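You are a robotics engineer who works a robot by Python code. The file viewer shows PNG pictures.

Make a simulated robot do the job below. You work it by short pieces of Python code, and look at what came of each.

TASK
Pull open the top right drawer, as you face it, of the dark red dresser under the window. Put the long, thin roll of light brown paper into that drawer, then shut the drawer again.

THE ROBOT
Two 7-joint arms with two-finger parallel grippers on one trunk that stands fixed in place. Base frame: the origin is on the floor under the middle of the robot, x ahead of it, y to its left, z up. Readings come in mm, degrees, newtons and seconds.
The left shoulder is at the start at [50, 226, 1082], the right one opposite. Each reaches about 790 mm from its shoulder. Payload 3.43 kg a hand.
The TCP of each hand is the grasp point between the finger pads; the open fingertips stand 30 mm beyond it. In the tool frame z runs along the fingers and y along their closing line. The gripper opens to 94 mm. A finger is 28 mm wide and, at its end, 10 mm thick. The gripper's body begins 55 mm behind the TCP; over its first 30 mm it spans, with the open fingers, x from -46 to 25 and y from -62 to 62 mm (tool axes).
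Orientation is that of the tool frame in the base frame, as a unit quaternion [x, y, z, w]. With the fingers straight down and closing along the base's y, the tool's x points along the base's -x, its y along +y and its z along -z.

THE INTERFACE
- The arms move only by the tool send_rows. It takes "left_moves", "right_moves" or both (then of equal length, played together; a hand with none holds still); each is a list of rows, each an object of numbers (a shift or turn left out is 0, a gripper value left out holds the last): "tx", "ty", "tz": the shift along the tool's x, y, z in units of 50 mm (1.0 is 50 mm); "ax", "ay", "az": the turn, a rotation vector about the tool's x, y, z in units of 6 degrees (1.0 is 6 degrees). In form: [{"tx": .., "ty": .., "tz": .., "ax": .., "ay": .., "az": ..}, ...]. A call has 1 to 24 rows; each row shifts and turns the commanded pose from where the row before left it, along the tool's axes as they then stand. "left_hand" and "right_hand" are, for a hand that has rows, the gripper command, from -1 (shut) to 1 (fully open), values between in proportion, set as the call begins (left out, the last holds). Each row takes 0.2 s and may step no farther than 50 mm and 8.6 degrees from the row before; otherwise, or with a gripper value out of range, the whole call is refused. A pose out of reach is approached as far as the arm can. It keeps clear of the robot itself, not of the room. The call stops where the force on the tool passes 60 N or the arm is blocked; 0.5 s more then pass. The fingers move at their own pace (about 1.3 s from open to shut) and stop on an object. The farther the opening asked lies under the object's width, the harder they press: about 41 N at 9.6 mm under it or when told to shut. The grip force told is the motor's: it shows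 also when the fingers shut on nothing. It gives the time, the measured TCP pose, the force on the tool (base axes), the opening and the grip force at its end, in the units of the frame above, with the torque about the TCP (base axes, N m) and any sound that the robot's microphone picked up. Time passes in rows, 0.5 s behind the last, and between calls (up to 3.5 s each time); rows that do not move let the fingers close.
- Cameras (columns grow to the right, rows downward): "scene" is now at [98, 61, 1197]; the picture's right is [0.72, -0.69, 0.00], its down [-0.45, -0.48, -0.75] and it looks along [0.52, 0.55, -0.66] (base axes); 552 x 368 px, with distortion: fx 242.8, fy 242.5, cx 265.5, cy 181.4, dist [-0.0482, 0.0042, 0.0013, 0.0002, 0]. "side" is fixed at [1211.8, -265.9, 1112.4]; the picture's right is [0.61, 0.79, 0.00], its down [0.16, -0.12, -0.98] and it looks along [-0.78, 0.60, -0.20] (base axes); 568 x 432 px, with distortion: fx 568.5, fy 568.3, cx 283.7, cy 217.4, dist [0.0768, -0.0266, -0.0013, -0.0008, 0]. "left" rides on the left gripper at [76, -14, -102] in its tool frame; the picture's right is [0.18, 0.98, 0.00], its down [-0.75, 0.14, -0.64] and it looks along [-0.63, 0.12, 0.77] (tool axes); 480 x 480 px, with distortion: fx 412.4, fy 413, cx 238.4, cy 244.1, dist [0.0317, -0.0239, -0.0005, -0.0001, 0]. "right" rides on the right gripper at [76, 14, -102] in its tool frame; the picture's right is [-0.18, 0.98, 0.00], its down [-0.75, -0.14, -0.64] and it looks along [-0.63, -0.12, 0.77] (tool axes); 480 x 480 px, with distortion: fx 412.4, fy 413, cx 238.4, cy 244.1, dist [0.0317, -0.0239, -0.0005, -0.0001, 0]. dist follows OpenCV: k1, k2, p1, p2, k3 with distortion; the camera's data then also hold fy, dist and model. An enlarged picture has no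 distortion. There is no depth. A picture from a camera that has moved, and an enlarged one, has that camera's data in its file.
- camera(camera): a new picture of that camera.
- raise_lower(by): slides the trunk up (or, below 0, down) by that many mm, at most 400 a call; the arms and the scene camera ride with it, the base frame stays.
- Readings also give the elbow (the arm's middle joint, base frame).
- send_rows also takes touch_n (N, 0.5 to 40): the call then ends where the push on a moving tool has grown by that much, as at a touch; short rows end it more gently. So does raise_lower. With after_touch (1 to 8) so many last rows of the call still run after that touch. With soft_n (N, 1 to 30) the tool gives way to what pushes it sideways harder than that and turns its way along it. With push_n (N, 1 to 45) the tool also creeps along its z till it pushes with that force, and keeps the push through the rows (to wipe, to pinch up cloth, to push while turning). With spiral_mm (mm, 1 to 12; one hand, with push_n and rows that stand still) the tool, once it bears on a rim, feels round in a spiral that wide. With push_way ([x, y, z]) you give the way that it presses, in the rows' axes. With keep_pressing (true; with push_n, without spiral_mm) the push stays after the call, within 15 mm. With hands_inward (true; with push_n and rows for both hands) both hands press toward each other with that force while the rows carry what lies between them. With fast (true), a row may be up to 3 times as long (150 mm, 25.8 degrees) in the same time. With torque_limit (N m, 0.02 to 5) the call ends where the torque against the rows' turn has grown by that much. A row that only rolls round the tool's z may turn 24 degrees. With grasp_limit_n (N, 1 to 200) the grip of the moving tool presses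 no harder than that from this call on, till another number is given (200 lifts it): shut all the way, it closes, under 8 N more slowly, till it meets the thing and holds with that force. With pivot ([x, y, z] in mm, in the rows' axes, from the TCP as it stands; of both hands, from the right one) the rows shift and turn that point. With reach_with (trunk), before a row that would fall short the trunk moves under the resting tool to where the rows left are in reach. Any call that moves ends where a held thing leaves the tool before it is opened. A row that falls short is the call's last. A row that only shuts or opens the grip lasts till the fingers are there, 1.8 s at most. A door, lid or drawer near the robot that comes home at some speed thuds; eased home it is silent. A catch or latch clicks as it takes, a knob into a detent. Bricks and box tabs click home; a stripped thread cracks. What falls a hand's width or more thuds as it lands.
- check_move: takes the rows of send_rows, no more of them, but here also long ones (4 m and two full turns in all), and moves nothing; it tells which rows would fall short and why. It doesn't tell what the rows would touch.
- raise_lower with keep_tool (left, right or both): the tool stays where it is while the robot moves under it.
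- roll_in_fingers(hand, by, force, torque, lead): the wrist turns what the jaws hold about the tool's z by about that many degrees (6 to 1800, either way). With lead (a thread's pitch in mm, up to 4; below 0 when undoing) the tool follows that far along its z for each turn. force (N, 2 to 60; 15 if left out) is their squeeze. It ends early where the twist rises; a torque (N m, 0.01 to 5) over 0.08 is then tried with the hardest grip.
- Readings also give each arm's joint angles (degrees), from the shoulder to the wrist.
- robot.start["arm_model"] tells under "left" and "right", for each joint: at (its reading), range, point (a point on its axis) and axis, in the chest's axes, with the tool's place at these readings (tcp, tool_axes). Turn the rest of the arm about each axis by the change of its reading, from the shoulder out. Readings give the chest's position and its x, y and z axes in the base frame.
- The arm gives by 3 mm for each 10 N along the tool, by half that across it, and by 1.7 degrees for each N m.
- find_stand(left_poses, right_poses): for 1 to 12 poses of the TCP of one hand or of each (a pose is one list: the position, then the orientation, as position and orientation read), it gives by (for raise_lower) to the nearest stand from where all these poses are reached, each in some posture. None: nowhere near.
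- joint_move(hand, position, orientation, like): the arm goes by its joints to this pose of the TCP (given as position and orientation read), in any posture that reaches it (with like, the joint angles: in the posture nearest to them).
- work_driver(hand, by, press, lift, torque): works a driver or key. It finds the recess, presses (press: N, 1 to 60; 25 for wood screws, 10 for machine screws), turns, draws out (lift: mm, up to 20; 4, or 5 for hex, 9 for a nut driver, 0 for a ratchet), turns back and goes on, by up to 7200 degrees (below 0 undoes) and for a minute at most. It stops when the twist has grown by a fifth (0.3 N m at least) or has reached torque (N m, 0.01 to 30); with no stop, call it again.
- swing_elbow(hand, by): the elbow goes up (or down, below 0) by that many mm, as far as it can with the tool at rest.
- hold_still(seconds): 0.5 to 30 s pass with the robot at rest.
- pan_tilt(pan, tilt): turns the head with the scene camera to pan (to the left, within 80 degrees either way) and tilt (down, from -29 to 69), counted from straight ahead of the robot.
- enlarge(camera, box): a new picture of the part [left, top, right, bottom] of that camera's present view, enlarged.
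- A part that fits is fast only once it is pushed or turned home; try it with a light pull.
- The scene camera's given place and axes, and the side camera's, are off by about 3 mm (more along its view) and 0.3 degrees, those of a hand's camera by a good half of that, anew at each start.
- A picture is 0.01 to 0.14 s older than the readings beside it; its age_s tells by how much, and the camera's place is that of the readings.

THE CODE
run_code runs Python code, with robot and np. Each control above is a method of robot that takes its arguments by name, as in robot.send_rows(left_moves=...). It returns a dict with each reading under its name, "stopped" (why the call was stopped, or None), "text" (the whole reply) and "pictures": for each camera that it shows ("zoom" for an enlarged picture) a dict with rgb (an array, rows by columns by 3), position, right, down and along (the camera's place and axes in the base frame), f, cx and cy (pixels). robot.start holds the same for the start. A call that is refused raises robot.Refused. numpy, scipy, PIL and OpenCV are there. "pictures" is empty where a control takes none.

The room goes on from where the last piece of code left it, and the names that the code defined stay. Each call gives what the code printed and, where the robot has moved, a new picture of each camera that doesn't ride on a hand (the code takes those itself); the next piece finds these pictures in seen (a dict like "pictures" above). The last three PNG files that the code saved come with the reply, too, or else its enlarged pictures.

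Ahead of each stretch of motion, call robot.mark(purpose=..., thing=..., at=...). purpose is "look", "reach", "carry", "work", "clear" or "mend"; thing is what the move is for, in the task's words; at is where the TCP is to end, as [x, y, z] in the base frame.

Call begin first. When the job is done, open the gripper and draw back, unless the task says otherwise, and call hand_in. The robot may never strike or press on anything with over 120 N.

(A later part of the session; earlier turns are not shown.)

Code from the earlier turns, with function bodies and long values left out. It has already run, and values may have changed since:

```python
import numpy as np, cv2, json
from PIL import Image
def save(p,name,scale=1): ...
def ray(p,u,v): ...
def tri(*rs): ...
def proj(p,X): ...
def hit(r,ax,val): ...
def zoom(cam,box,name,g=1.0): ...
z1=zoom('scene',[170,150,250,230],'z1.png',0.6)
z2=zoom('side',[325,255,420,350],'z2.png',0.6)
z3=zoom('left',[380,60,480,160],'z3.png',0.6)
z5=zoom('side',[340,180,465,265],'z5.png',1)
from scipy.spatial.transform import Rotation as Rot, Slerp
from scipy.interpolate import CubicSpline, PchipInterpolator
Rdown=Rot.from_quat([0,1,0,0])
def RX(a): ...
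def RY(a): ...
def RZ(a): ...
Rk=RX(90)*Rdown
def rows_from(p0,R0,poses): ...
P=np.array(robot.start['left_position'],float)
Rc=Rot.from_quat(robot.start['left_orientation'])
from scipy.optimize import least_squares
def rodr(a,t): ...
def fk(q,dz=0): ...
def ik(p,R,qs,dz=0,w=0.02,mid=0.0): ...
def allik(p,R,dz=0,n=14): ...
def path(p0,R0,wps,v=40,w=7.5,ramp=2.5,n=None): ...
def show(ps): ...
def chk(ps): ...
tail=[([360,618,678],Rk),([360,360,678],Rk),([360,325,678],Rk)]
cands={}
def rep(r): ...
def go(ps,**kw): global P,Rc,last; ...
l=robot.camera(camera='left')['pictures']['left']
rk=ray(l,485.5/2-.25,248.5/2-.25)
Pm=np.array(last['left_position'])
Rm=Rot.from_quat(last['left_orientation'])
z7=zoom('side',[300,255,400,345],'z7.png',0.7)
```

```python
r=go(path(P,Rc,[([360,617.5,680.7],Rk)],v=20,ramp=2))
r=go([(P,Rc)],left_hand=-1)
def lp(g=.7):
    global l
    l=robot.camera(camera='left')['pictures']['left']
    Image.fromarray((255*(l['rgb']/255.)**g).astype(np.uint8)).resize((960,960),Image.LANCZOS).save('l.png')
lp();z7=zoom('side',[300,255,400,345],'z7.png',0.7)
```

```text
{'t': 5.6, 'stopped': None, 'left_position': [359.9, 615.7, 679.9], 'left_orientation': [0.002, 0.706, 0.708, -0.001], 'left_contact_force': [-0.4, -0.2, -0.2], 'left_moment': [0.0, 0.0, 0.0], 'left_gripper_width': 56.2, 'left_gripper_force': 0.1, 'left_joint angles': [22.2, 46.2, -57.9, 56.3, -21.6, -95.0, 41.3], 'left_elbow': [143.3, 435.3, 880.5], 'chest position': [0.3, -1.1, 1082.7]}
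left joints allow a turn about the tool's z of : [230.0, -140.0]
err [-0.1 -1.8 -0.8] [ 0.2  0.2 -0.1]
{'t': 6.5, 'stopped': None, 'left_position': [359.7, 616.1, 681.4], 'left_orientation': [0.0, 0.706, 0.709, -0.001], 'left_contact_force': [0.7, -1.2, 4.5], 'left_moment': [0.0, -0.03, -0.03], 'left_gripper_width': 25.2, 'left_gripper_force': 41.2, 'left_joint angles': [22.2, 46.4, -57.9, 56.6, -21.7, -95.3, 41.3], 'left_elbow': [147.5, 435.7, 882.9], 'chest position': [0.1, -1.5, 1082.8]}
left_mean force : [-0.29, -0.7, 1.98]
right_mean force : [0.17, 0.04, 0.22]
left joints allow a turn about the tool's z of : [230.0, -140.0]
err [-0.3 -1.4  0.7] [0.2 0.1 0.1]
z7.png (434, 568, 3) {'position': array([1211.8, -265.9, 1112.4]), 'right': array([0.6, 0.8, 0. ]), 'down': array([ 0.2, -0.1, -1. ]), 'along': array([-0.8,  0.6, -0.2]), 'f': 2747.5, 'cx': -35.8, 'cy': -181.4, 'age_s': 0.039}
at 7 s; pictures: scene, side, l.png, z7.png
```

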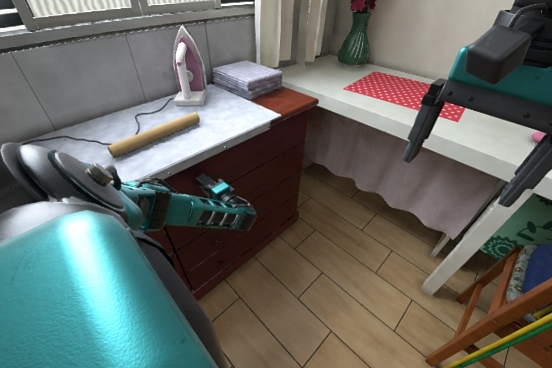

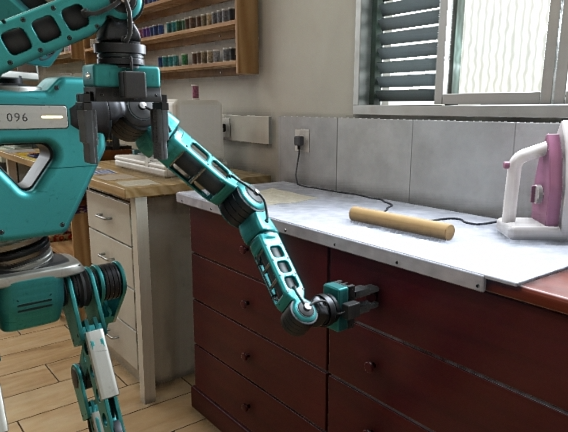

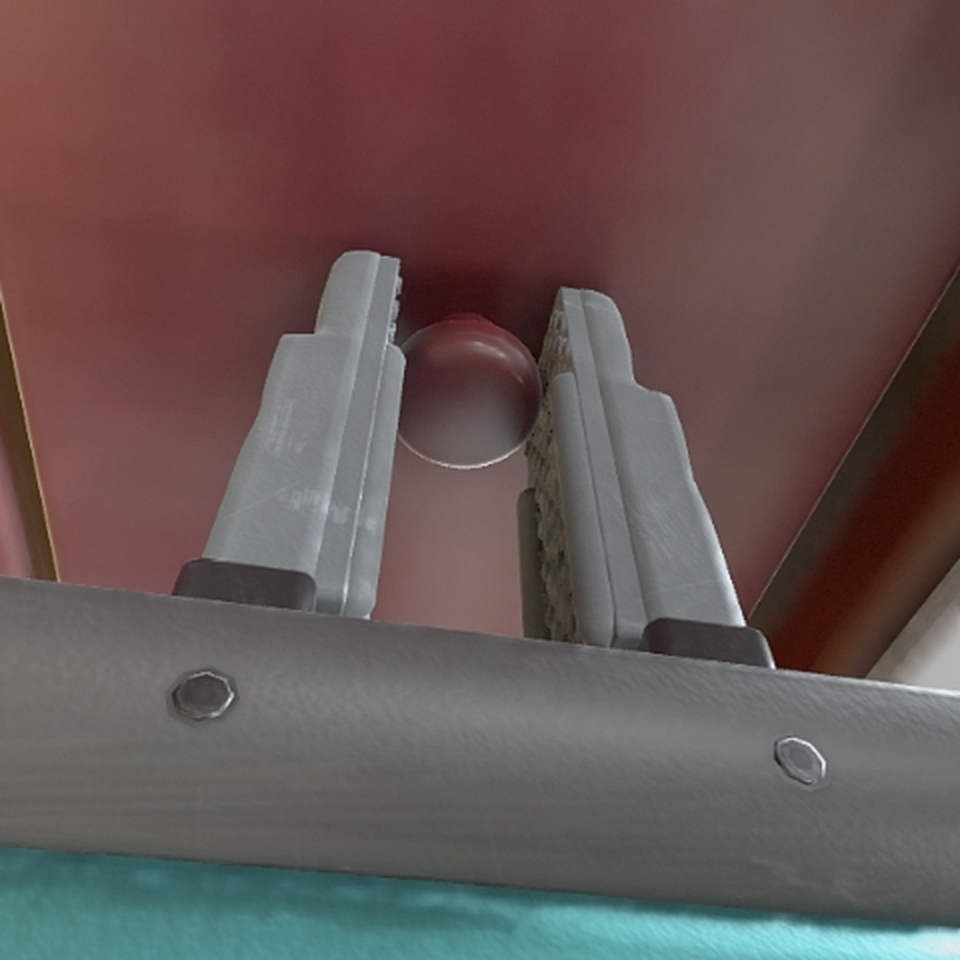

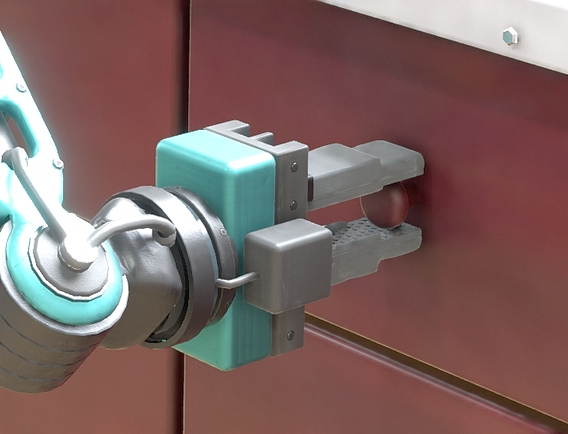

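```python
Pshut=np.array(last['left_position'],float)
ps=path(P,Rc,[([360,377,681.5],Rk)],v=17,ramp=3);print(len(ps),chk(ps))
robot.mark(purpose='work',thing='top right drawer',at=[360,377,681])
r=go(ps,soft_n=12)
lp()
```

```text
18 every row is in reach
{'t': 10.6, 'stopped': None, 'left_position': [358.4, 381.8, 681.7], 'left_orientation': [-0.001, 0.705, 0.709, -0.002], 'left_contact_force': [0.3, 9.4, 2.0], 'left_moment': [0.09, 0.01, 0.05], 'left_gripper_width': 25.4, 'left_gripper_force': 40.8, 'left_joint angles': [10.1, 18.3, -36.4, 71.5, -58.3, -116.1, 21.8], 'left_elbow': [114.7, 309.0, 800.2], 'chest position': [0.2, -0.7, 1082.7]}
left joints allow a turn about the tool's z of : [190.0, -150.0]
err [-1.6  4.8  0.2] [0.3 0.1 0.2]
at 11 s; pictures: scene, side, l.png
```

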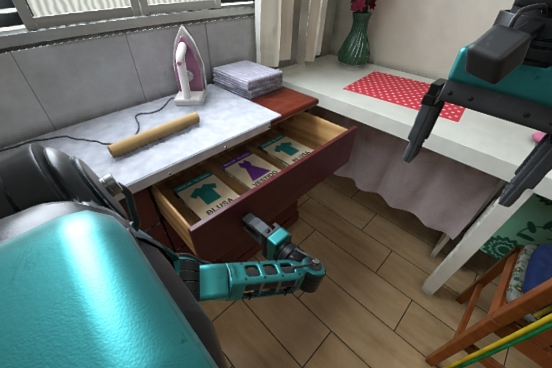

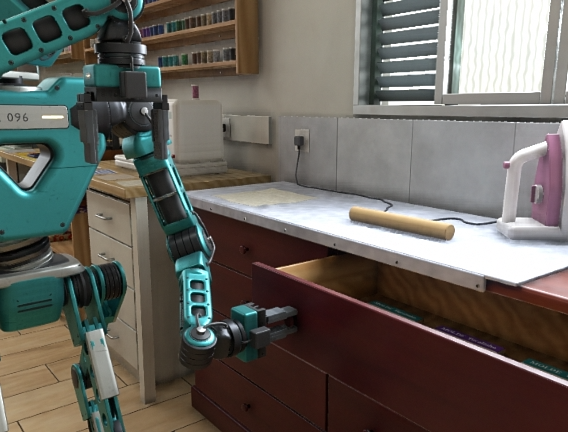

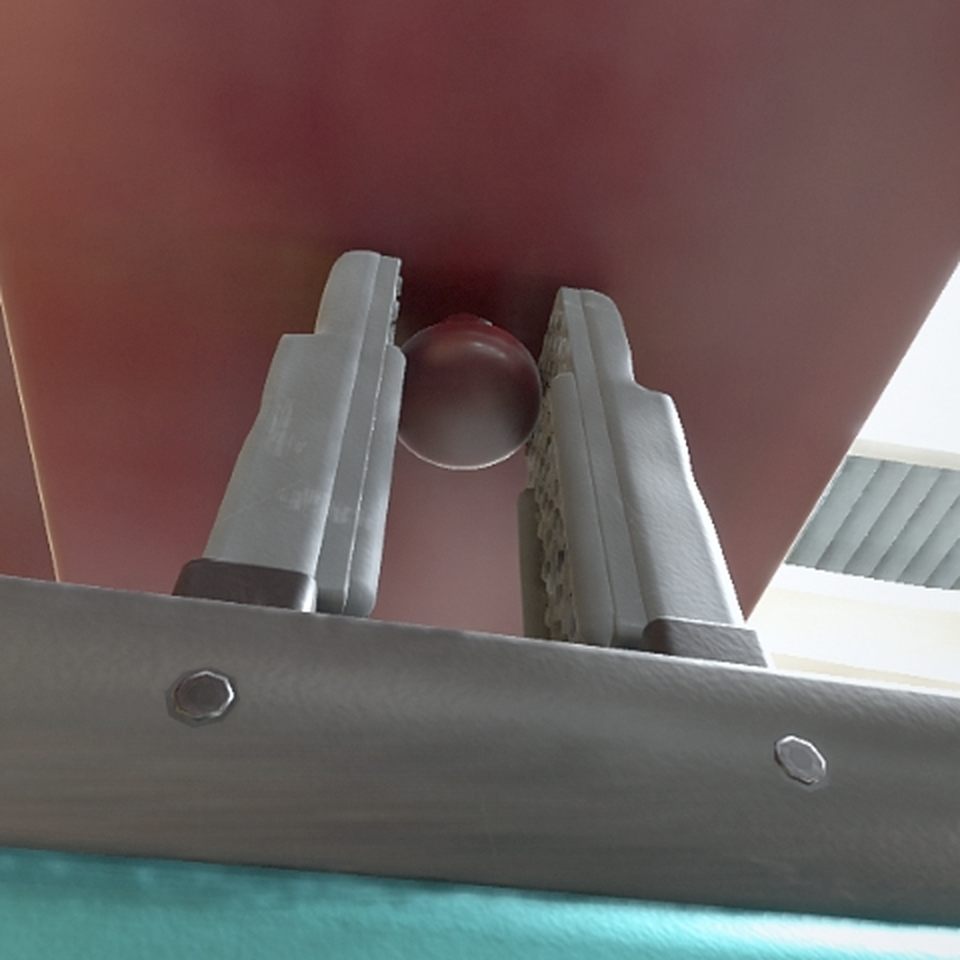

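```python
Popen=np.array(last['left_position'],float)
a1=zoom('scene',[140,100,370,265],'z1.png',0.7)
a2=zoom('scene',[150,140,290,240],'z2.png',0.7)
a3=zoom('side',[340,250,568,400],'z3.png',0.6)
```

```text
z1.png (372, 552, 3) {'position': array([  98. ,   61.5, 1197. ]), 'right': array([ 0.7, -0.7,  0. ]), 'down': array([-0.5, -0.5, -0.8]), 'along': array([ 0.5,  0.5, -0.7]), 'f': 537.1, 'cx': 300.1, 'cy': 184.0, 'age_s': 0.03}
z2.png (372, 552, 3) {'position': array([  98. ,   61.5, 1197. ]), 'right': array([ 0.7, -0.7,  0. ]), 'down': array([-0.5, -0.5, -0.8]), 'along': array([ 0.5,  0.5, -0.7]), 'f': 890.4, 'cx': 445.6, 'cy': 154.3, 'age_s': 0.03}
z3.png (434, 568, 3) {'position': array([1211.8, -265.9, 1112.4]), 'right': array([0.6, 0.8, 0. ]), 'down': array([ 0.2, -0.1, -1. ]), 'along': array([-0.8,  0.6, -0.2]), 'f': 1442.3, 'cx': -142.0, 'cy': -54.2, 'age_s': 0.038}
at 11 s; pictures: z1.png, z2.png, z3.png
```

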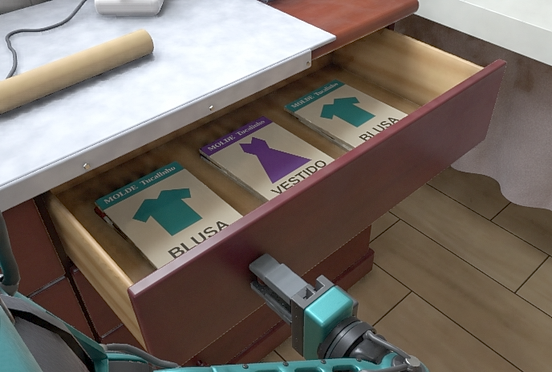

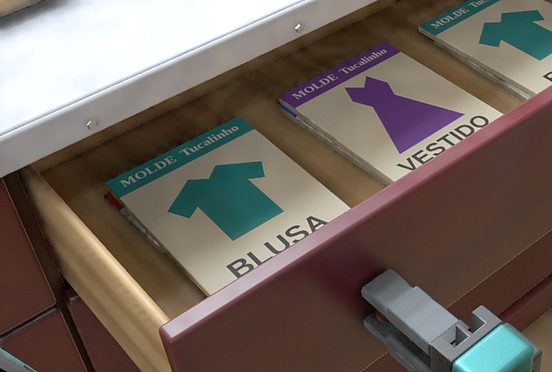

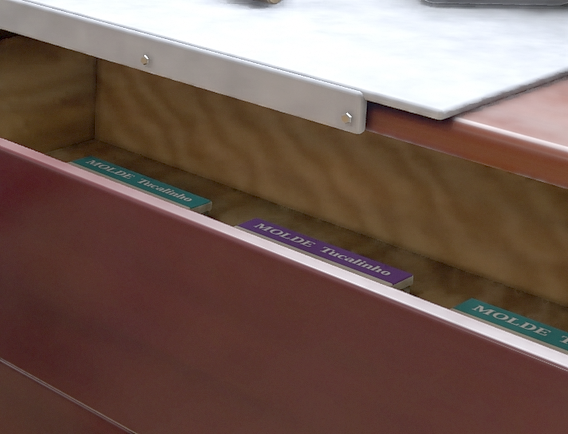

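```python
print('g1 L',tri(ray(a2,106,183),ray(a3,89,157)))
print('g1 R',tri(ray(a2,240,116),ray(a3,212,201)))
print('p L',tri(ray(a2,278,97),ray(a3,254,218)))
print('p R',tri(ray(a2,385,42),ray(a3,413,275)))
print('g2 L',tri(ray(a2,417,26),ray(a3,472,298)))
print('front top left',hit(ray(a2,169,340),2,764),hit(ray(a2,160,327),2,764),hit(ray(a1,506,62),2,764),hit(ray(a1,498,59),2,764))
print('side top',[hit(ray(a2,30,167),0,x) for x in (215,225,230)],[hit(ray(a2,168,320),0,x) for x in (215,225,230)])
print('back corner',[hit(ray(a3,95,139),0,x) for x in (215,225,235)])
b1=zoom('scene',[165,165,235,215],'z1.png',0.7)
b2=zoom('scene',[210,135,280,185],'z2.png',0.7)
b3=zoom('side',[405,290,520,365],'z3.png',0.6)
```

```text
g1 L (array([288.1, 724.7, 627.3]), [1.5, 1.5])
g1 R (array([436.9, 725.1, 627.3]), [2.9, 2.9])
p L (array([483.7, 724.2, 627. ]), [2.4, 2.4])
p R (array([633.8, 726.9, 626.4]), [3.4, 3.4])
g2 L (array([683.4, 727.2, 625.5]), [3.3, 3.3])
front top left [203.4 411.6 764. ] [204.4 423.9 764. ] [896.5 407.8 764. ] [896.  422.4 764. ]
side top [array([215. , 641.8, 745.1]), array([225. , 691.4, 706.5]), array([230. , 716.2, 687.2])] [array([215. , 439.3, 747.3]), array([225. , 471.6, 708.9]), array([230. , 487.7, 689.7])]
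back corner [array([215. , 812.7, 608. ]), array([225. , 801.9, 613.1]), array([235. , 791.1, 618.2])]
z1.png (372, 552, 3) {'position': array([  98. ,   61.5, 1197. ]), 'right': array([ 0.7, -0.7,  0. ]), 'down': array([-0.5, -0.5, -0.8]), 'along': array([ 0.5,  0.5, -0.7]), 'f': 1789.0, 'cx': 762.2, 'cy': 122.4, 'age_s': 0.03}
z2.png (372, 552, 3) {'position': array([  98. ,   61.5, 1197. ]), 'right': array([ 0.7, -0.7,  0. ]), 'down': array([-0.5, -0.5, -0.8]), 'along': array([ 0.5,  0.5, -0.7]), 'f': 1795.5, 'cx': 428.6, 'cy': 345.5, 'age_s': 0.03}
z3.png (434, 568, 3) {'position': array([1211.8, -265.9, 1112.4]), 'right': array([0.6, 0.8, 0. ]), 'down': array([ 0.2, -0.1, -1. ]), 'along': array([-0.8,  0.6, -0.2]), 'f': 2856.2, 'cx': -605.4, 'cy': -332.2, 'age_s': 0.038}
at 11 s; pictures: z1.png, z2.png, z3.png
```

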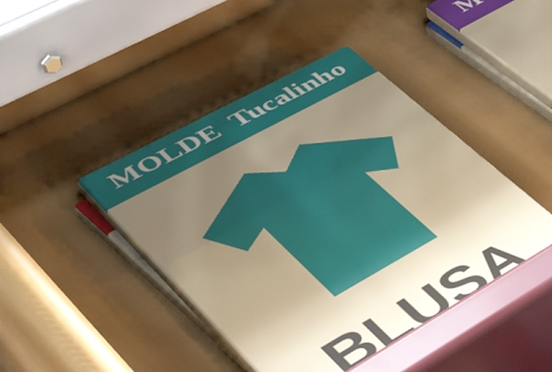

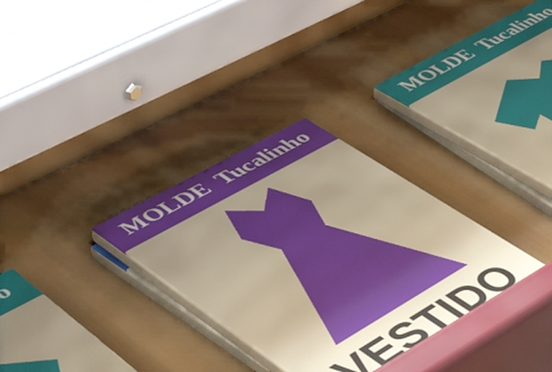

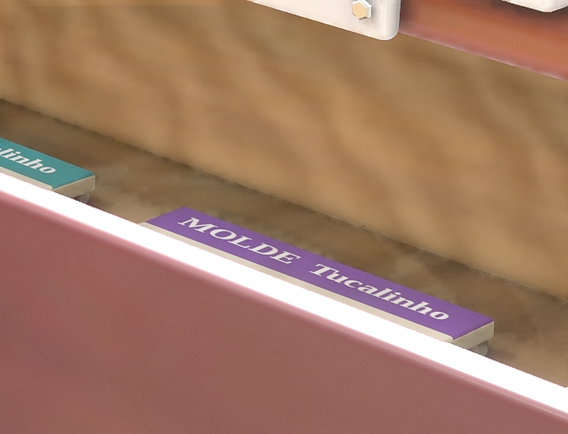

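```python
print(hit(ray(a2,208,295),2,627),hit(ray(a2,395,181),2,627))
Rroll=RZ(3.8)*RX(6)*RY(-10)*Rdown
wp=[([359,354,683],RX(88)*Rdown),([358,346,760],RX(60)*Rdown),([355,385,850],RX(30)*RY(-3)*Rdown),([347,480,890],RX(12)*RY(-5)*Rdown)]
psA=path(P,Rc,wp,v=36,w=7,ramp=3);show(psA)
Rin=RX(-15)*RY(-10)*Rdown
print(chk(psA+[([298,760,912],Rroll),([307,768,843],Rroll),([310,750,900],Rroll),([440,520,900],RY(-10)*Rdown),([457,490,650],Rin)]))
for nm,p,R in [('roll',[307,768,843],Rroll),('above',[298,760,912],Rroll),('in',[457,490,650],Rin)]:
    print(nm);allik(p,R)
```

```text
[283.6 540.6 627. ] [485.8 538.6 627. ]
[359.8 371.5 681.6] [  0. 100.  -1.] wrist [359.8 181.5 682.7]
[359.1 354.9 682.7] [  0. 100.  -3.] wrist [359.1 165.  688.4]
[358.6 350.1 692.8] [  0.  99. -12.] wrist [358.6 161.6 716.2]
[358.4 347.8 710.5] [  0.  97. -23.] wrist [358.4 163.1 755.1]
[358.3 346.6 730. ] [  0.  94. -34.] wrist [358.3 168.1 795.1]
[358.1 346.1 749.7] [  0.  89. -45.] wrist [358.1 176.  834.5]
[357.8 346.5 768.7] [  0.  84. -54.] wrist [357.6 187.1 872.1]
[357.4 350.7 788.6] [  1.  77. -64.] wrist [355.8 204.  909.3]
[356.9 358.5 808.9] [  2.  70. -72.] wrist [352.8 226.2 945.2]
[356.2 369.1 828.6] [  4.  61. -79.] wrist [349.3 252.9 978.8]
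[355.2 382.1 846.6] [  5.  52. -85.] wrist [ 345.7  283.5 1008.8]
[353.6 402.  862.5] [  6.  42. -91.] wrist [ 341.9  322.3 1034.6]
[351.  432.4 875.6] [  7.  33. -94.] wrist [ 337.2  370.4 1054.7]
[348.8 458.7 884.1] [  8.  26. -96.] wrist [ 333.4  409.5 1067. ]
[347.5 474.7 888.6] [  9.  22. -97.] wrist [ 331.2  432.9 1073.2]
[347. 480. 890.] [  9.  21. -97.] wrist [ 330.4  440.6 1075.1]
left hand would fall short: row 10, 11, 12, 13, 14, 15, 16, 17 (row 10: the arm would meet the robot's body; short by 4.0 mm and 1.0 degrees; another posture of the arm reaches the last pose; with reach_with the robot looks for a place from which the rows are in reach)
roll
    [ 86.6  45.6 101.2  43.1  95.   75.6  92.8] elbow [ 248.4  455.2 1067. ] margin 39
    [-41.  104.1  -6.4  43.1 -40.7  57.3 130.1] elbow [ 112.3  519.7 1123.9] margin 25
    [ 79.7  44.9  93.5  43.1 -72.7 -80.5 -86.2] elbow [ 247.8  453.2 1045.6] margin 34
    [ 50.5  86.9 -60.4  43.1 -81.9  70.4 138. ] elbow [  82.5  526.9 1068.8] margin 34
    [ 22.2  84.6 -24.2  43.1 -89.9  73.5 138.2] elbow [  81.1  526.2 1055.4] margin 34
    [ 27.4  85.4 -31.8  43.1  92.6 -72.6 -41.8] elbow [  81.3  526.5 1059.6] margin 41
above
    [ 99.6  42.4  95.1  50.7 -92.9 -79.5 -90.3] elbow [ 258.5  444.1 1116.2] margin 35
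    [-11.6  84.5  27.3  50.6  77.4 -87.  -38.9] elbow [  63.7  527.8 1059.5] margin 28
    [157.1  64.4 145.3  50.7 155.1 -58.  -53.6] elbow [ 112.6  503.3 1187.9] margin 2
    [104.5  42.9  99.6  50.7  79.3  75.8  90.2] elbow [ 253.6  445.7 1131.9] margin 39
    [ 23.3  94.9 -29.3  50.6  98.7 -76.7 -38.6] elbow [  59.9  528.  1104.4] margin 38
    [ 51.2  92.7 -51.1  50.6  92.6 -79.6 -38.3] elbow [  59.2  528.7 1091.6] margin 35
    [129.1  49.4 122.   50.7  35.1  60.  101.1] elbow [ 200.2  466.4 1190.9] margin 25
in
    [ 49.1   8.7  77.4  54.8 -30.7 -89.5 -62.5] elbow [278.  289.6 891.3] margin 25
    [ 71.3  11.8 118.6  54.8 106.8  71.5 103.3] elbow [325.6 303.7 979.6] margin 28
    [ 29.4  54.4 -35.7  54.8  82.9 -66.3 -16.8] elbow [155.8 464.8 928.4] margin 49
    [  25.8   50.7  -24.3   54.8 -105.2   70.6  162.3] elbow [153.3 454.3 911.6] margin 10
    [ 43.1  60.4 -66.   54.8 101.7 -56.5 -17.2] elbow [169.3 479.7 967.1] margin 53
at 11 s; pictures: scene, side
```

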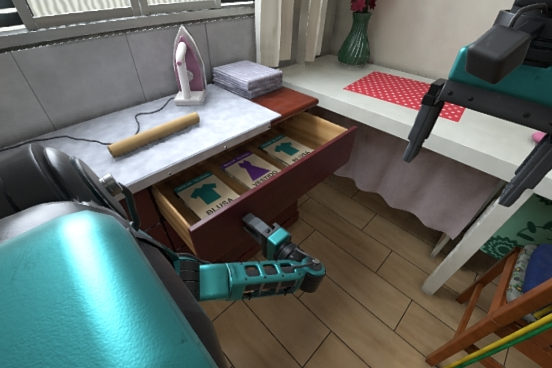

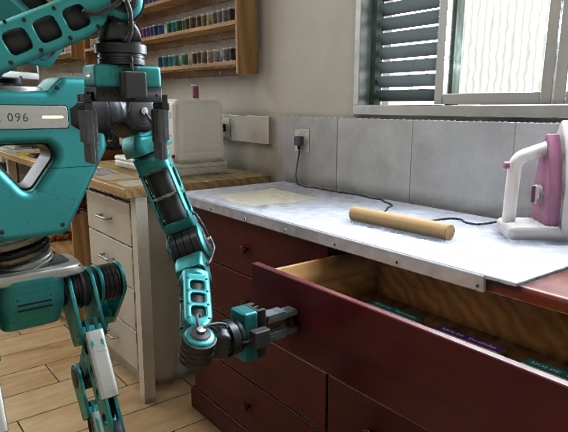

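```python
def sim(ps,q=None,pr=True):
    q=np.array(last['left_joint angles'] if q is None else q,float)
    for p,R in ps:
        q,e,a=ik(np.array(p,float),R,q,w=0.05,mid=0.6)
        if pr: print(np.array(p),q,'elb',fk(q)[2][3],'wr',fk(q)[2][5],round(e,1),round(a,1))
    return q
def O(tx,ly=0,yaw=0): return RZ(yaw)*RX(tx)*RY(-ly)*Rdown
tailB=[([298,760,912],Rroll),([307,768,843],Rroll),([310,750,900],Rroll),([440,520,900],RY(-10)*Rdown),([457,490,650],Rin)]
cands={}
for i,wp in enumerate([
 [([359,354,683],O(88,3)),([375,346,760],O(60,18)),([380,390,850],O(30,18)),([360,480,890],O(12,10))],
 [([359,354,683],O(88,3)),([385,346,760],O(60,25)),([395,390,850],O(30,25)),([365,480,890],O(12,12))],
 [([359,354,683],O(88,3)),([365,344,750],O(45,12)),([365,385,845],O(15,12)),([355,480,885],O(8,10))],
 [([359,354,683],O(88,3)),([375,344,750],O(45,20)),([375,385,845],O(15,17)),([358,480,885],O(8,10))],
 ]):
    ps=path(P,Rc,wp,v=36,w=7.5,ramp=3);cands[i]=ps
    print(i,len(ps),chk(ps+tailB[:24-len(ps)]))
q=sim(cands[0]);print();q=sim(cands[3])
```

```text
0 15 every row is in reach
1 16 every row is in reach
2 17 left hand would fall short: row 12, 13, 14, 15, 16, 17, 18 (row 12: the arm would meet the robot's body; short by 10.0 mm and 2.0 degrees; another posture of the arm reaches the last pose; with reach_with the robot looks for a place from which the rows are in reach)
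3 17 every row is in reach
[359.7 371.  681.6] [   8.9   16.5  -34.7   72.4  -60.9 -115.    20.8] elb [112.  300.  794.3] wr [357.5 181.  682.8] 0.0 0.0
[359.  354.2 682.9] [   7.7   15.6  -35.4   75.3  -62.  -114.7   19.4] elb [105.8 295.  791.8] wr [349.4 164.5 689.1] 0.0 0.0
[360.7 350.4 691.2] [   4.9   17.5  -34.9   83.6  -60.4 -112.    16.6] elb [ 91.5 305.2 792. ] wr [337.1 163.1 712.4] 0.0 0.0
[364.7 348.  707.5] [   2.3   19.9  -33.3   93.7  -57.1 -109.    13. ] elb [ 78.4 317.8 794.3] wr [326.9 166.2 747.8] 0.0 0.0
[369.4 346.7 727.2] [   0.4   21.9  -30.6  103.   -52.4 -106.7    9.2] elb [ 69.3 328.1 797.1] wr [319.9 173.3 787.1] 0.0 0.0
[373.6 346.1 748.8] [  -0.7   22.9  -26.7  111.4  -46.4 -105.6    5.2] elb [ 64.8 334.2 799.1] wr [316.4 183.4 828.7] 0.0 0.0
[375.9 347.  770.7] [  -0.5   22.6  -21.6  118.1  -39.5 -106.5    0.9] elb [ 66.3 334.2 799.2] wr [316.9 196.5 870.5] 0.0 0.0
[377.6 353.8 793.7] [   0.4   22.   -15.   123.7  -31.5 -108.3   -3.6] elb [ 71.6 333.7 799.3] wr [318.  217.5 911.9] 0.0 0.0
[379.  365.3 817. ] [   2.4   21.4   -7.   127.7  -22.4 -111.    -8.2] elb [ 81.9 333.2 800.1] wr [319.  245.4 951.7] 0.0 0.0
[379.9 380.4 839.1] [   5.7   20.9    1.8  129.5  -12.8 -114.7  -13. ] elb [ 98.1 333.4 802.4] wr [320.2 279.1 988.3] 0.0 0.0
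[379.1 399.9 858.1] [  15.2    2.2   19.9  128.8  -22.5 -115.   -39.8] elb [147.7 243.2 794.9] wr [ 322.3  318.6 1020. ] 0.1 0.0
[372.8 430.3 873.7] [  31.5   -8.5   37.9  125.1  -35.1 -115.   -63.3] elb [221.7 191.6 833.2] wr [ 324.3  367.5 1046.3] 0.1 0.0
[365.8 457.7 883.5] [  43.4   -9.1   48.9  120.4  -43.8 -115.   -75.3] elb [267.5 191.3 871.9] wr [ 325.8  408.4 1062.6] 0.0 0.0
[361.5 474.4 888.5] [  49.1   -7.5   53.9  117.1  -48.2 -115.   -80.3] elb [287.4 200.7 893.2] wr [ 326.7  432.8 1070.6] 0.0 0.0
[360. 480. 890.] [  50.9   -6.8   55.3  115.9  -49.6 -115.   -81.7] elb [293.  204.9 899.9] wr [ 327.  441. 1073.] 0.0 0.0

[359.7 371.  681.7] [   8.9   16.6  -34.8   72.4  -60.9 -115.    20.7] elb [111.9 300.2 794.3] wr [357.4 181.  682.9] 0.0 0.0
[359.  354.1 682.9] [   7.7   15.6  -35.4   75.3  -61.9 -114.7   19.4] elb [105.8 295.  791.8] wr [349.3 164.5 689.2] 0.0 0.0
[360.2 350.4 688. ] [   4.9   17.2  -34.6   83.   -60.1 -111.8   17.1] elb [ 91.9 303.5 791.6] wr [337.9 163.  710.4] 0.0 0.0
[363.1 347.7 696.3] [   2.3   18.9  -32.9   91.4  -56.6 -108.6   14.8] elb [ 78.8 312.8 792.7] wr [328.5 165.8 738.9] 0.0 0.0
[366.6 346.  706. ] [   0.1   20.4  -30.3   99.2  -52.  -105.6   12.7] elb [ 68.2 320.7 794.4] wr [321.6 172.4 768.8] 0.0 0.0
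[370.  344.9 717. ] [  -1.7   21.5  -27.   106.2  -46.3 -103.1   10.4] elb [ 59.7 327.1 796.2] wr [316.4 182.3 799.4] 0.0 0.0
[372.9 344.3 729.3] [  -3.    22.1  -23.   112.5  -39.6 -101.3    7.9] elb [ 53.6 331.7 797.8] wr [312.7 195.1 830.3] 0.0 0.0
[374.8 344.  743.1] [  -3.8   22.3  -18.2  118.1  -32.  -100.8    5. ] elb [ 50.5 333.8 798.6] wr [310.5 210.2 861.7] 0.0 0.0
[375.  345.  759.6] [  -3.6   21.8  -12.6  123.   -23.6 -102.3    1.5] elb [ 52.  333.3 798.4] wr [310.  228.1 894.6] 0.0 0.0
[375.  350.4 780.2] [  -2.    21.2   -5.7  126.8  -14.3 -105.7   -2.3] elb [ 60.  332.5 798.2] wr [311.2 251.8 929.6] 0.0 0.0
[375.  359.4 803.5] [   1.    20.6    2.1  129.    -4.6 -110.7   -6.1] elb [ 75.3 332.2 799. ] wr [313.3 280.6 965. ] 0.0 0.0
[375.  373.2 829.4] [   4.1   32.3    5.   129.1   16.3 -115.     3.9] elb [ 88.4 388.1 828.8] wr [ 316.6  315.2 1000.5] 0.1 0.0
[373.9 397.4 854.9] [   5.6   43.     9.6  126.4   35.1 -115.    10.6] elb [ 91.2 434.1 865.7] wr [ 321.3  356.5 1032.8] 0.0 0.0
[368.3 429.3 870.1] [   4.7   48.2   15.7  122.1   44.4 -115.     8.9] elb [ 85.9 454.7 886.6] wr [ 323.1  397.5 1051.9] 0.0 0.0
[362.6 457.2 879.2] [   3.6   51.8   19.9  117.9   49.4 -115.     6.1] elb [ 80.4 467.4 901.7] wr [ 324.1  429.7 1063.2] 0.0 0.0
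[359.1 474.3 883.6] [   2.8   53.9   21.8  115.2   51.6 -114.9    4.2] elb [ 77.1 474.5 911. ] wr [ 324.7  448.  1068.6] 0.0 0.0
[358. 480. 885.] [   2.1   55.2   22.3  114.3   52.8 -114.3    3.9] elb [ 74.8 478.3 916.4] wr [ 325.   453.9 1070.3] 0.0 0.0
at 11 s; pictures: scene, side
```

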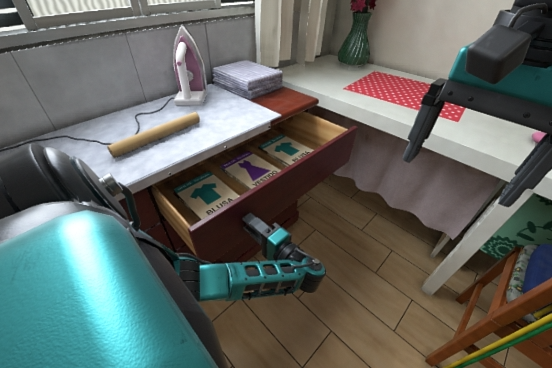

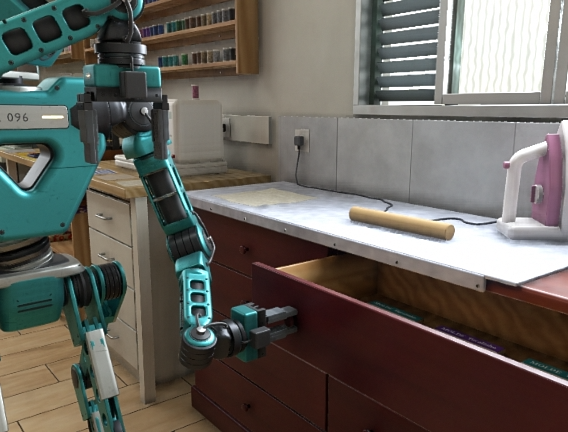

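```python
def boxpts(lo,hi,n=(5,7,6)):
    return np.stack(np.meshgrid(*[np.linspace(a,b,k) for a,b,k in zip(lo,hi,n)]),-1).reshape(-1,3)
def grip_pts(w,roll=None):
    h=w/2
    g=[boxpts((-14,h,8),(14,h+10,30),(3,2,5)),boxpts((-14,-h-10,8),(14,-h,30),(3,2,5)),boxpts((-14,h,-55),(14,h+16,8),(3,2,12)),boxpts((-14,-h-16,-55),(14,-h,8),(3,2,12)),
       boxpts((-25,-62,-115),(25,62,-55),(3,9,12)),boxpts((-48,-20,-90),(0,20,-55)),boxpts((-48,-55,-240),(48,55,-115),(3,3,20)),boxpts((50,-45,-135),(105,20,-80))]
    if roll is not None: g.append(roll)
    return np.vstack(g)
def room(D):
    return {'front':((203,651-D,597),(920,669-D,765)),'knob':((345,627-D,667),(374,651-D,696)),'top':((-600,610,766),(940,1150,805)),'lside':((208,669-D,600),(226,660,748)),'floor':((208,669-D,597),(915,1040-D,613))}
def clear(ps,w,D=234.5,roll=None,p0=None):
    G=grip_pts(w,roll);out={}
    seq=[(P,Rc) if p0 is None else p0]+list(ps)
    for i in range(len(seq)-1):
        sl=Slerp([0,1],Rot.concatenate([seq[i][1],seq[i+1][1]]))
        for s in (.25,.5,.75,1):
            X=sl(s).apply(G)+np.array(seq[i][0])*(1-s)+np.array(seq[i+1][0])*s
            for k,(lo,hi) in room(D).items():
                d=np.linalg.norm(np.maximum(0,np.maximum(np.array(lo)-X,X-np.array(hi))),axis=1).min()
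                if k not in out or d<out[k][0]: out[k]=(round(float(d),1),i+s)
    return out
wp=[([359,354,683],O(88,3)),([380,342,752],O(45,24)),([382,385,848],O(14,23)),([362,480,888],O(6,12))]
psA=path(P,Rc,wp,v=36,w=7.5,ramp=3)
print(len(psA),chk(psA+tailB),clear(psA,60));q=sim(psA)
```

```text
18 every row is in reach {'front': (10.8, 0.25), 'knob': (15.3, 1.5), 'top': (102.9, 18), 'lside': (110.4, 9), 'floor': (40.6, 0.25)}
[359.7 371.3 681.7] [   8.9   16.6  -34.7   72.4  -60.8 -115.    20.7] elb [112.  300.2 794.4] wr [357.6 181.3 682.9] 0.0 0.0
[359.  354.6 682.8] [   7.8   15.6  -35.4   75.   -62.  -114.8   19.5] elb [106.3 294.8 791.8] wr [349.9 164.9 688.6] 0.0 0.0
[360.1 350.1 687.4] [   5.1   17.1  -34.9   82.3  -60.5 -111.9   17.4] elb [ 92.5 302.9 791.6] wr [337.7 162.6 707.5] 0.0 0.0
[363.2 347.  694.8] [   2.4   18.9  -33.6   90.4  -57.6 -108.5   15.4] elb [ 79.2 312.7 792.7] wr [326.9 164.5 733.1] 0.0 0.0
[367.  344.9 703.7] [   0.2   20.6  -31.7   97.8  -53.6 -105.1   13.6] elb [ 68.2 321.6 794.7] wr [318.6 170.1 760. ] 0.0 0.0
[371.1 343.5 713.8] [  -1.7   22.1  -29.   104.7  -48.6 -102.1   11.8] elb [ 59.1 329.6 797.1] wr [312.1 178.8 787.7] 0.0 0.0
[375.  342.6 725. ] [ -3.3  23.2 -25.6 110.9 -42.6 -99.5  10. ] elb [ 51.8 336.3 799.5] wr [307.2 190.2 816. ] 0.0 0.0
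[378.1 342.2 737.6] [ -4.5  24.  -21.5 116.6 -35.6 -97.9   7.8] elb [ 46.9 341.1 801.5] wr [304.  203.8 844.8] 0.0 0.0
[380.  342.  751.9] [ -4.9  24.  -16.7 121.5 -27.7 -97.7   5.3] elb [ 45.2 343.  802.3] wr [302.7 219.1 874.4] 0.0 0.0
[380.7 344.7 769.4] [ -4.5  23.8 -10.7 125.7 -18.9 -99.3   2.5] elb [ 47.7 343.5 802.5] wr [302.7 238.1 906. ] 0.0 0.0
[381.2 351.4 789.9] [  -3.2   23.4   -3.7  129.    -9.2 -102.1   -0.6] elb [ 54.7 344.2 802.8] wr [303.2 262.5 938.6] 0.0 0.0
[381.7 361.4 812.6] [  -0.5   23.2    4.2  130.9    1.1 -106.3   -3.6] elb [ 67.6 345.3 803.8] wr [304.1 291.4 971.3] 0.0 0.0
[382.  376.2 837.3] [   3.7   23.4   12.5  130.6   11.7 -111.9   -6.2] elb [ 87.7 349.3 807.5] wr [ 306.1  326.  1004.1] 0.0 0.0
[380.2 401.1 860.1] [   5.9   32.8   17.2  127.4   28.  -115.    -0.6] elb [ 95.4 394.  833.9] wr [ 310.5  366.9 1033.5] 0.0 0.0
[373.6 431.8 873.9] [   5.3   42.3   20.6  122.6   40.8 -115.     2.9] elb [ 89.2 434.2 865.4] wr [ 315.   406.1 1052.8] 0.0 0.0
[367.2 458.4 882.4] [   4.4   48.3   22.9  117.8   47.9 -115.     2.8] elb [ 83.8 456.4 888.3] wr [ 319.   436.9 1064.9] 0.0 0.0
[363.3 474.6 886.7] [   3.9   51.5   24.   114.8   51.1 -115.     2.1] elb [ 80.8 467.2 901.4] wr [ 321.6  454.7 1071. ] 0.0 0.0
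[362. 480. 888.] [   3.4   52.9   24.2  113.7   52.4 -114.7    2. ] elb [ 79.  471.6 907.2] wr [ 322.5  460.5 1072.8] 0.0 0.0
at 11 s; pictures: scene, side
```

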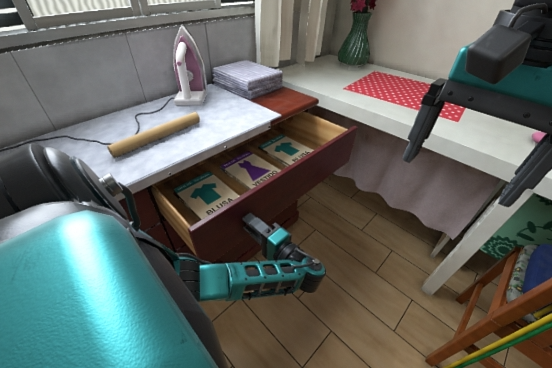

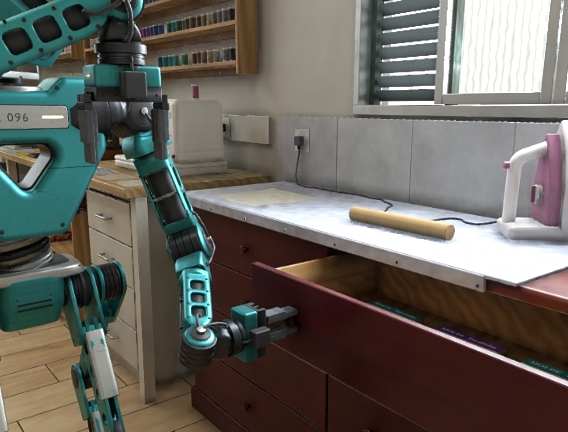

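```python
robot.mark(purpose='clear',thing='knob of the top right drawer',at=[358,380,682])
r=go([(P,Rc)],left_hand=0.28)
if r['left_gripper_width']>45 and not r['stopped']:
    robot.mark(purpose='reach',thing='roll of light brown paper',at=[307,768,843])
    r=go(psA)
lp();ldr=l
```

```text
{'t': 12.0, 'stopped': None, 'left_position': [358.4, 381.8, 681.7], 'left_orientation': [-0.001, 0.705, 0.709, -0.002], 'left_contact_force': [-0.4, 0.7, -0.4], 'left_moment': [0.01, -0.02, 0.0], 'left_gripper_width': 60.4, 'left_gripper_force': 0.0, 'left_joint angles': [10.0, 18.3, -36.3, 71.5, -58.3, -116.1, 21.8], 'left_elbow': [116.3, 309.5, 796.7], 'chest position': [0.3, -1.1, 1082.7]}
left_mean force : [0.25, 0.03, -0.03]
right_mean force : [0.22, 0.04, -0.13]
left joints allow a turn about the tool's z of : [190.0, -150.0]
err [-1.6  4.8  0.2] [0.3 0.1 0.2]
{'t': 16.0, 'stopped': None, 'left_position': [360.4, 479.6, 886.3], 'left_orientation': [0.008, 0.993, 0.049, 0.106], 'left_contact_force': [0.3, -0.5, -0.3], 'left_moment': [0.01, 0.0, 0.03], 'left_gripper_width': 60.4, 'left_gripper_force': 0.1, 'left_joint angles': [1.2, 55.3, 24.1, 114.0, 55.3, -112.3, 3.9], 'left_elbow': [71.1, 477.4, 914.2], 'chest position': [0.2, -1.1, 1082.7]}
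left joints allow a turn about the tool's z of : [180.0, -170.0]
err [-1.6 -0.4 -1.7] [-0.3 -0.2 -0.3]
at 16 s; pictures: scene, side, l.png
```

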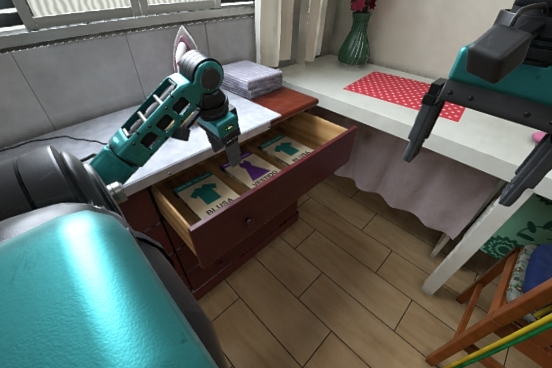

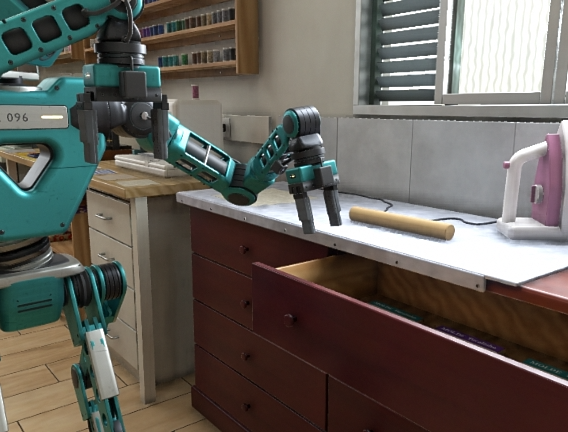

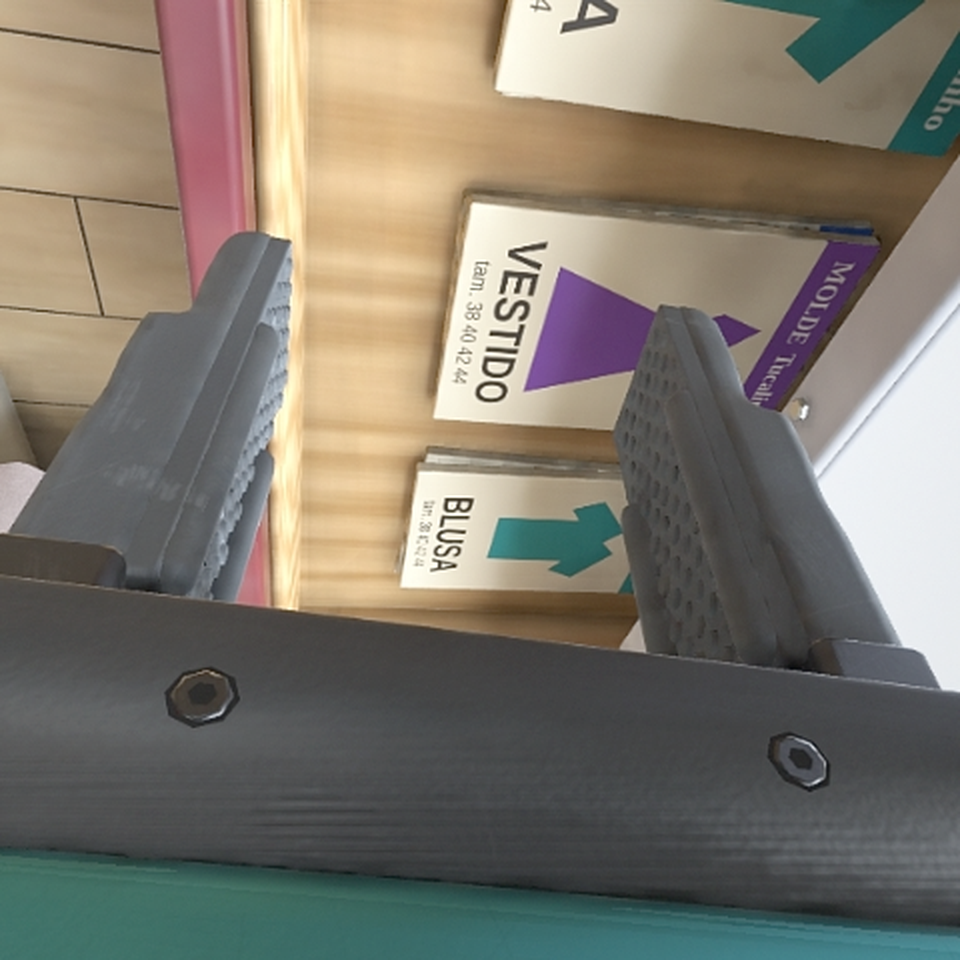

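```python
def L(u,v,p=None): return ray(l if p is None else p,u/2-.25,v/2-.25)
print('pL',tri(L(877,247),ray(a2,278,97),ray(a3,254,218)),tri(L(877,247),ray(a3,254,218)))
print('g1R',tri(L(942,157),ray(a2,240,116),ray(a3,212,201)),tri(L(942,157),ray(a3,212,201)))
print('screw',tri(L(799,409),ray(z2,395,35)))
for uv in [(496,90),(472,203),(434,419),(417,470),(400,588),(509,0)]: print('env',hit(L(*uv),2,630))
for uv in [(466,194),(493,85)]: print('env low',hit(L(*uv),2,621))
for uv in [(155,0),(190,290),(245,0),(257,230)]: print('front',hit(L(*uv),2,764))
for uv in [(307,0),(305,240),(299,600)]: print('front/floor',hit(L(*uv),2,614))
for uv in [(960,155),(783,405)]: print('trim low',hit(L(*uv),2,770))
for uv in [(960,280),(818,475)]: print('trim top',hit(L(*uv),2,803))
print(l['position'])
```

```text
pL (array([484.1, 724.2, 627.5]), [1.2, 3.0, 1.9]) (array([484.7, 724.5, 629.1]), [0.3, 0.3])
g1R (array([436.1, 726.7, 626.9]), [1.5, 3.6, 2.5]) (array([435.6, 728.3, 628. ]), [0.8, 0.8])
screw (array([450.1, 613.4, 783.1]), [0.2, 0.2])
env [432.8 515.9 630. ]
env [486.3 515.1 630. ]
env [636.1 517.7 630. ]
env [686.6 513.4 630. ]
env [837.8 518.  630. ]
env [398.2 514.1 630. ]
env low [487.8 513.  621. ]
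env low [435.3 515.8 621. ]
front [358.3 412.4 764. ]
front [440.6 412.3 764. ]
front [355.2 432.1 764. ]
front [416.3 432.8 764. ]
front/floor [416.8 437.8 614. ]
front/floor [529.  438.3 614. ]
front/floor [890.6 438.4 614. ]
trim low [363.3 619.3 770. ]
trim low [462.  617.7 770. ]
trim top [379.3 615.4 803. ]
trim top [461.  619.8 803. ]
[265.9 456.9 969. ]
at 16 s; pictures: none, as the robot has not moved
```

```python
C=np.array([310.5,770.5,823.5]);zt=Rroll.apply([0,0,1])
ps=path(P,Rc,[(C-76*zt,Rroll)],v=40,ramp=2.5)
t=chk(ps+[(C-18*zt,Rroll)]);print(len(ps),t,clear(ps,60))
if t.startswith('every'):
    r=go(ps)
    lp(1);z8=zoom('side',[330,140,470,260],'z8.png',1)
```

```text
10 every row is in reach {'front': (87.5, 0.25), 'knob': (158.5, 0.25), 'top': (52.9, 5.75), 'lside': (136.8, 7.5), 'floor': (238.8, 0.25)}
{'t': 18.4, 'stopped': None, 'left_position': [296.4, 761.4, 897.0], 'left_orientation': [-0.028, 0.995, 0.053, 0.083], 'left_contact_force': [0.2, 0.1, 0.2], 'left_moment': [-0.01, 0.0, 0.01], 'left_gripper_width': 60.4, 'left_gripper_force': 0.0, 'left_joint angles': [-5.0, 82.4, 21.9, 49.9, 75.0, -86.7, -39.8], 'left_elbow': [67.3, 524.7, 1048.9], 'chest position': [-0.2, -0.2, 1082.8]}
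left joints allow a turn about the tool's z of : [130.0, -220.0]
err [-1.5 -0.4 -0.9] [-0.2  0.3 -0.1]
z8.png (434, 568, 3) {'position': array([1211.8, -265.9, 1112.4]), 'right': array([0.6, 0.8, 0. ]), 'down': array([ 0.2, -0.1, -1. ]), 'along': array([-0.8,  0.6, -0.2]), 'f': 2059.7, 'cx': -134.9, 'cy': 279.7, 'age_s': 0.021}
at 18 s; pictures: scene, side, l.png, z8.png
```

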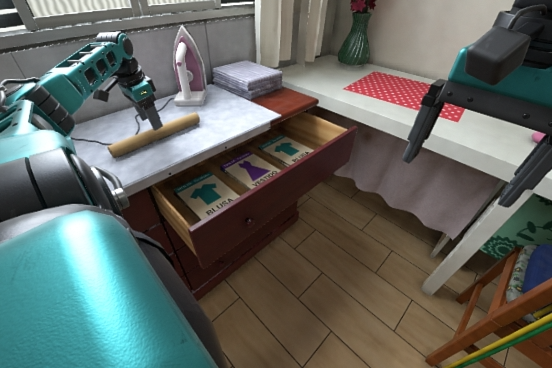

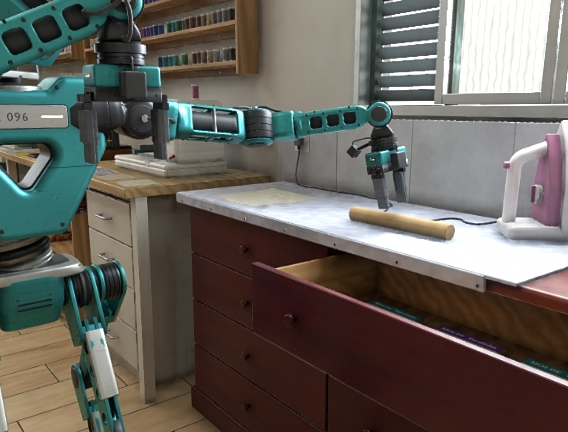

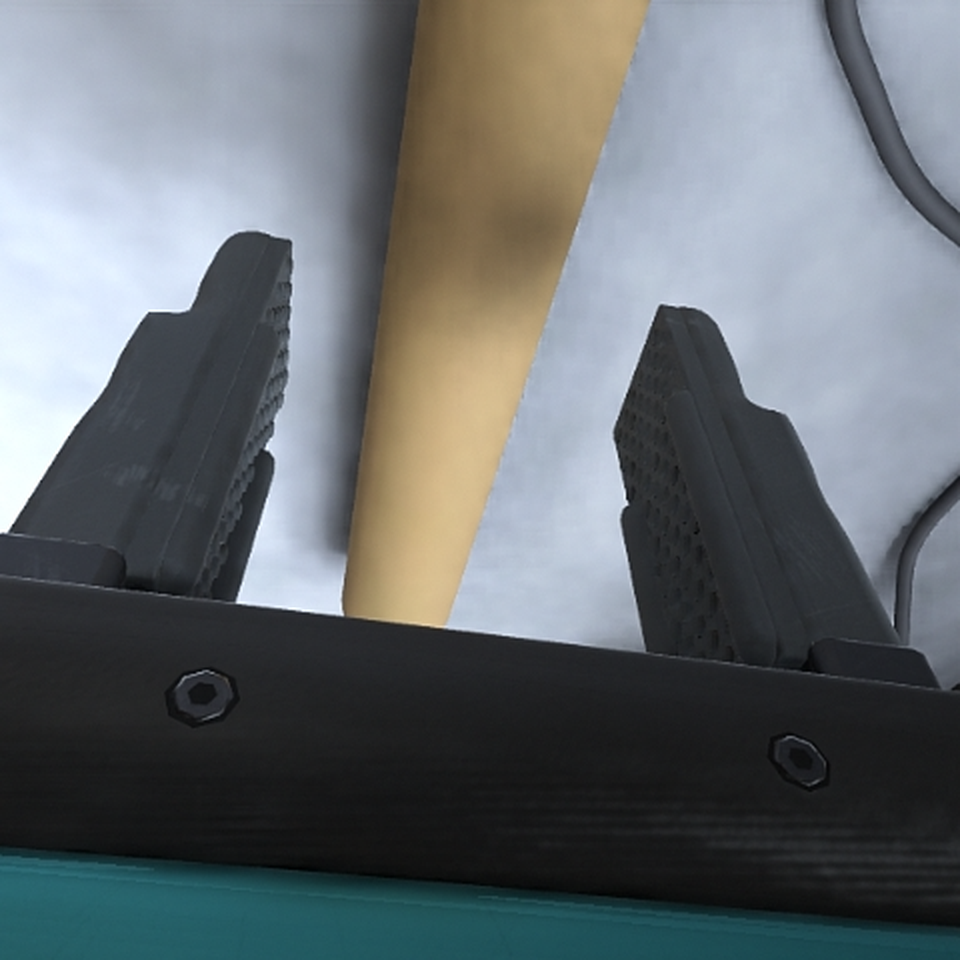

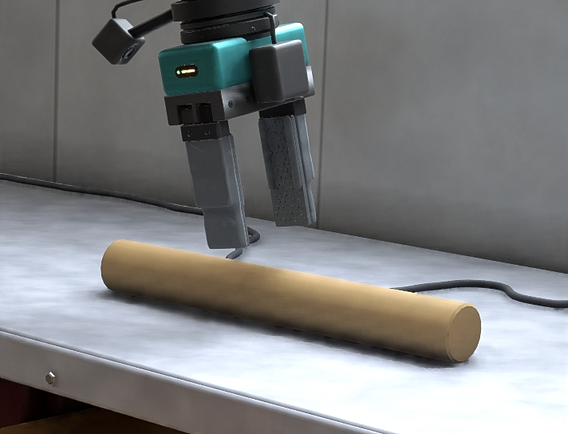

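```python
rs=[L(418,0),L(380,300),L(346,570),L(650,0),L(553,300),L(455,600)]+[ray(z5,*uv) for uv in [(70,142.5),(505,222.5),(60,207.5),(480,296.5)]]
def res(x):
    a=np.array([310,x[0],x[1]]);d=np.array([np.cos(x[2]),np.sin(x[2]),0])
    return [abs((a-o)@np.cross(d,e))/np.linalg.norm(np.cross(d,e))-x[3] for o,e in rs]
s=least_squares(res,[770,823,.06,19]);print(s.x,np.degrees(s.x[2]),s.fun)
Pm=np.array(last['left_position']);Rm=Rot.from_quat(last['left_orientation'])
for t in [(14,30.2,30),(-14,30.2,30),(-14,-30.2,30)]: print(proj(z8,Pm+Rm.apply(t)))
```

```text
[768.3 826.1   0.1  19.2] 3.0839670576534406 [ 0.4  0.4  0.2  0.4  0.4  0.2 -0.7 -0.4 -0.5 -0.4]
[273.4 224.1]
[306.4 222.7]
[249.3 242.4]
at 18 s; pictures: none, as the robot has not moved
```

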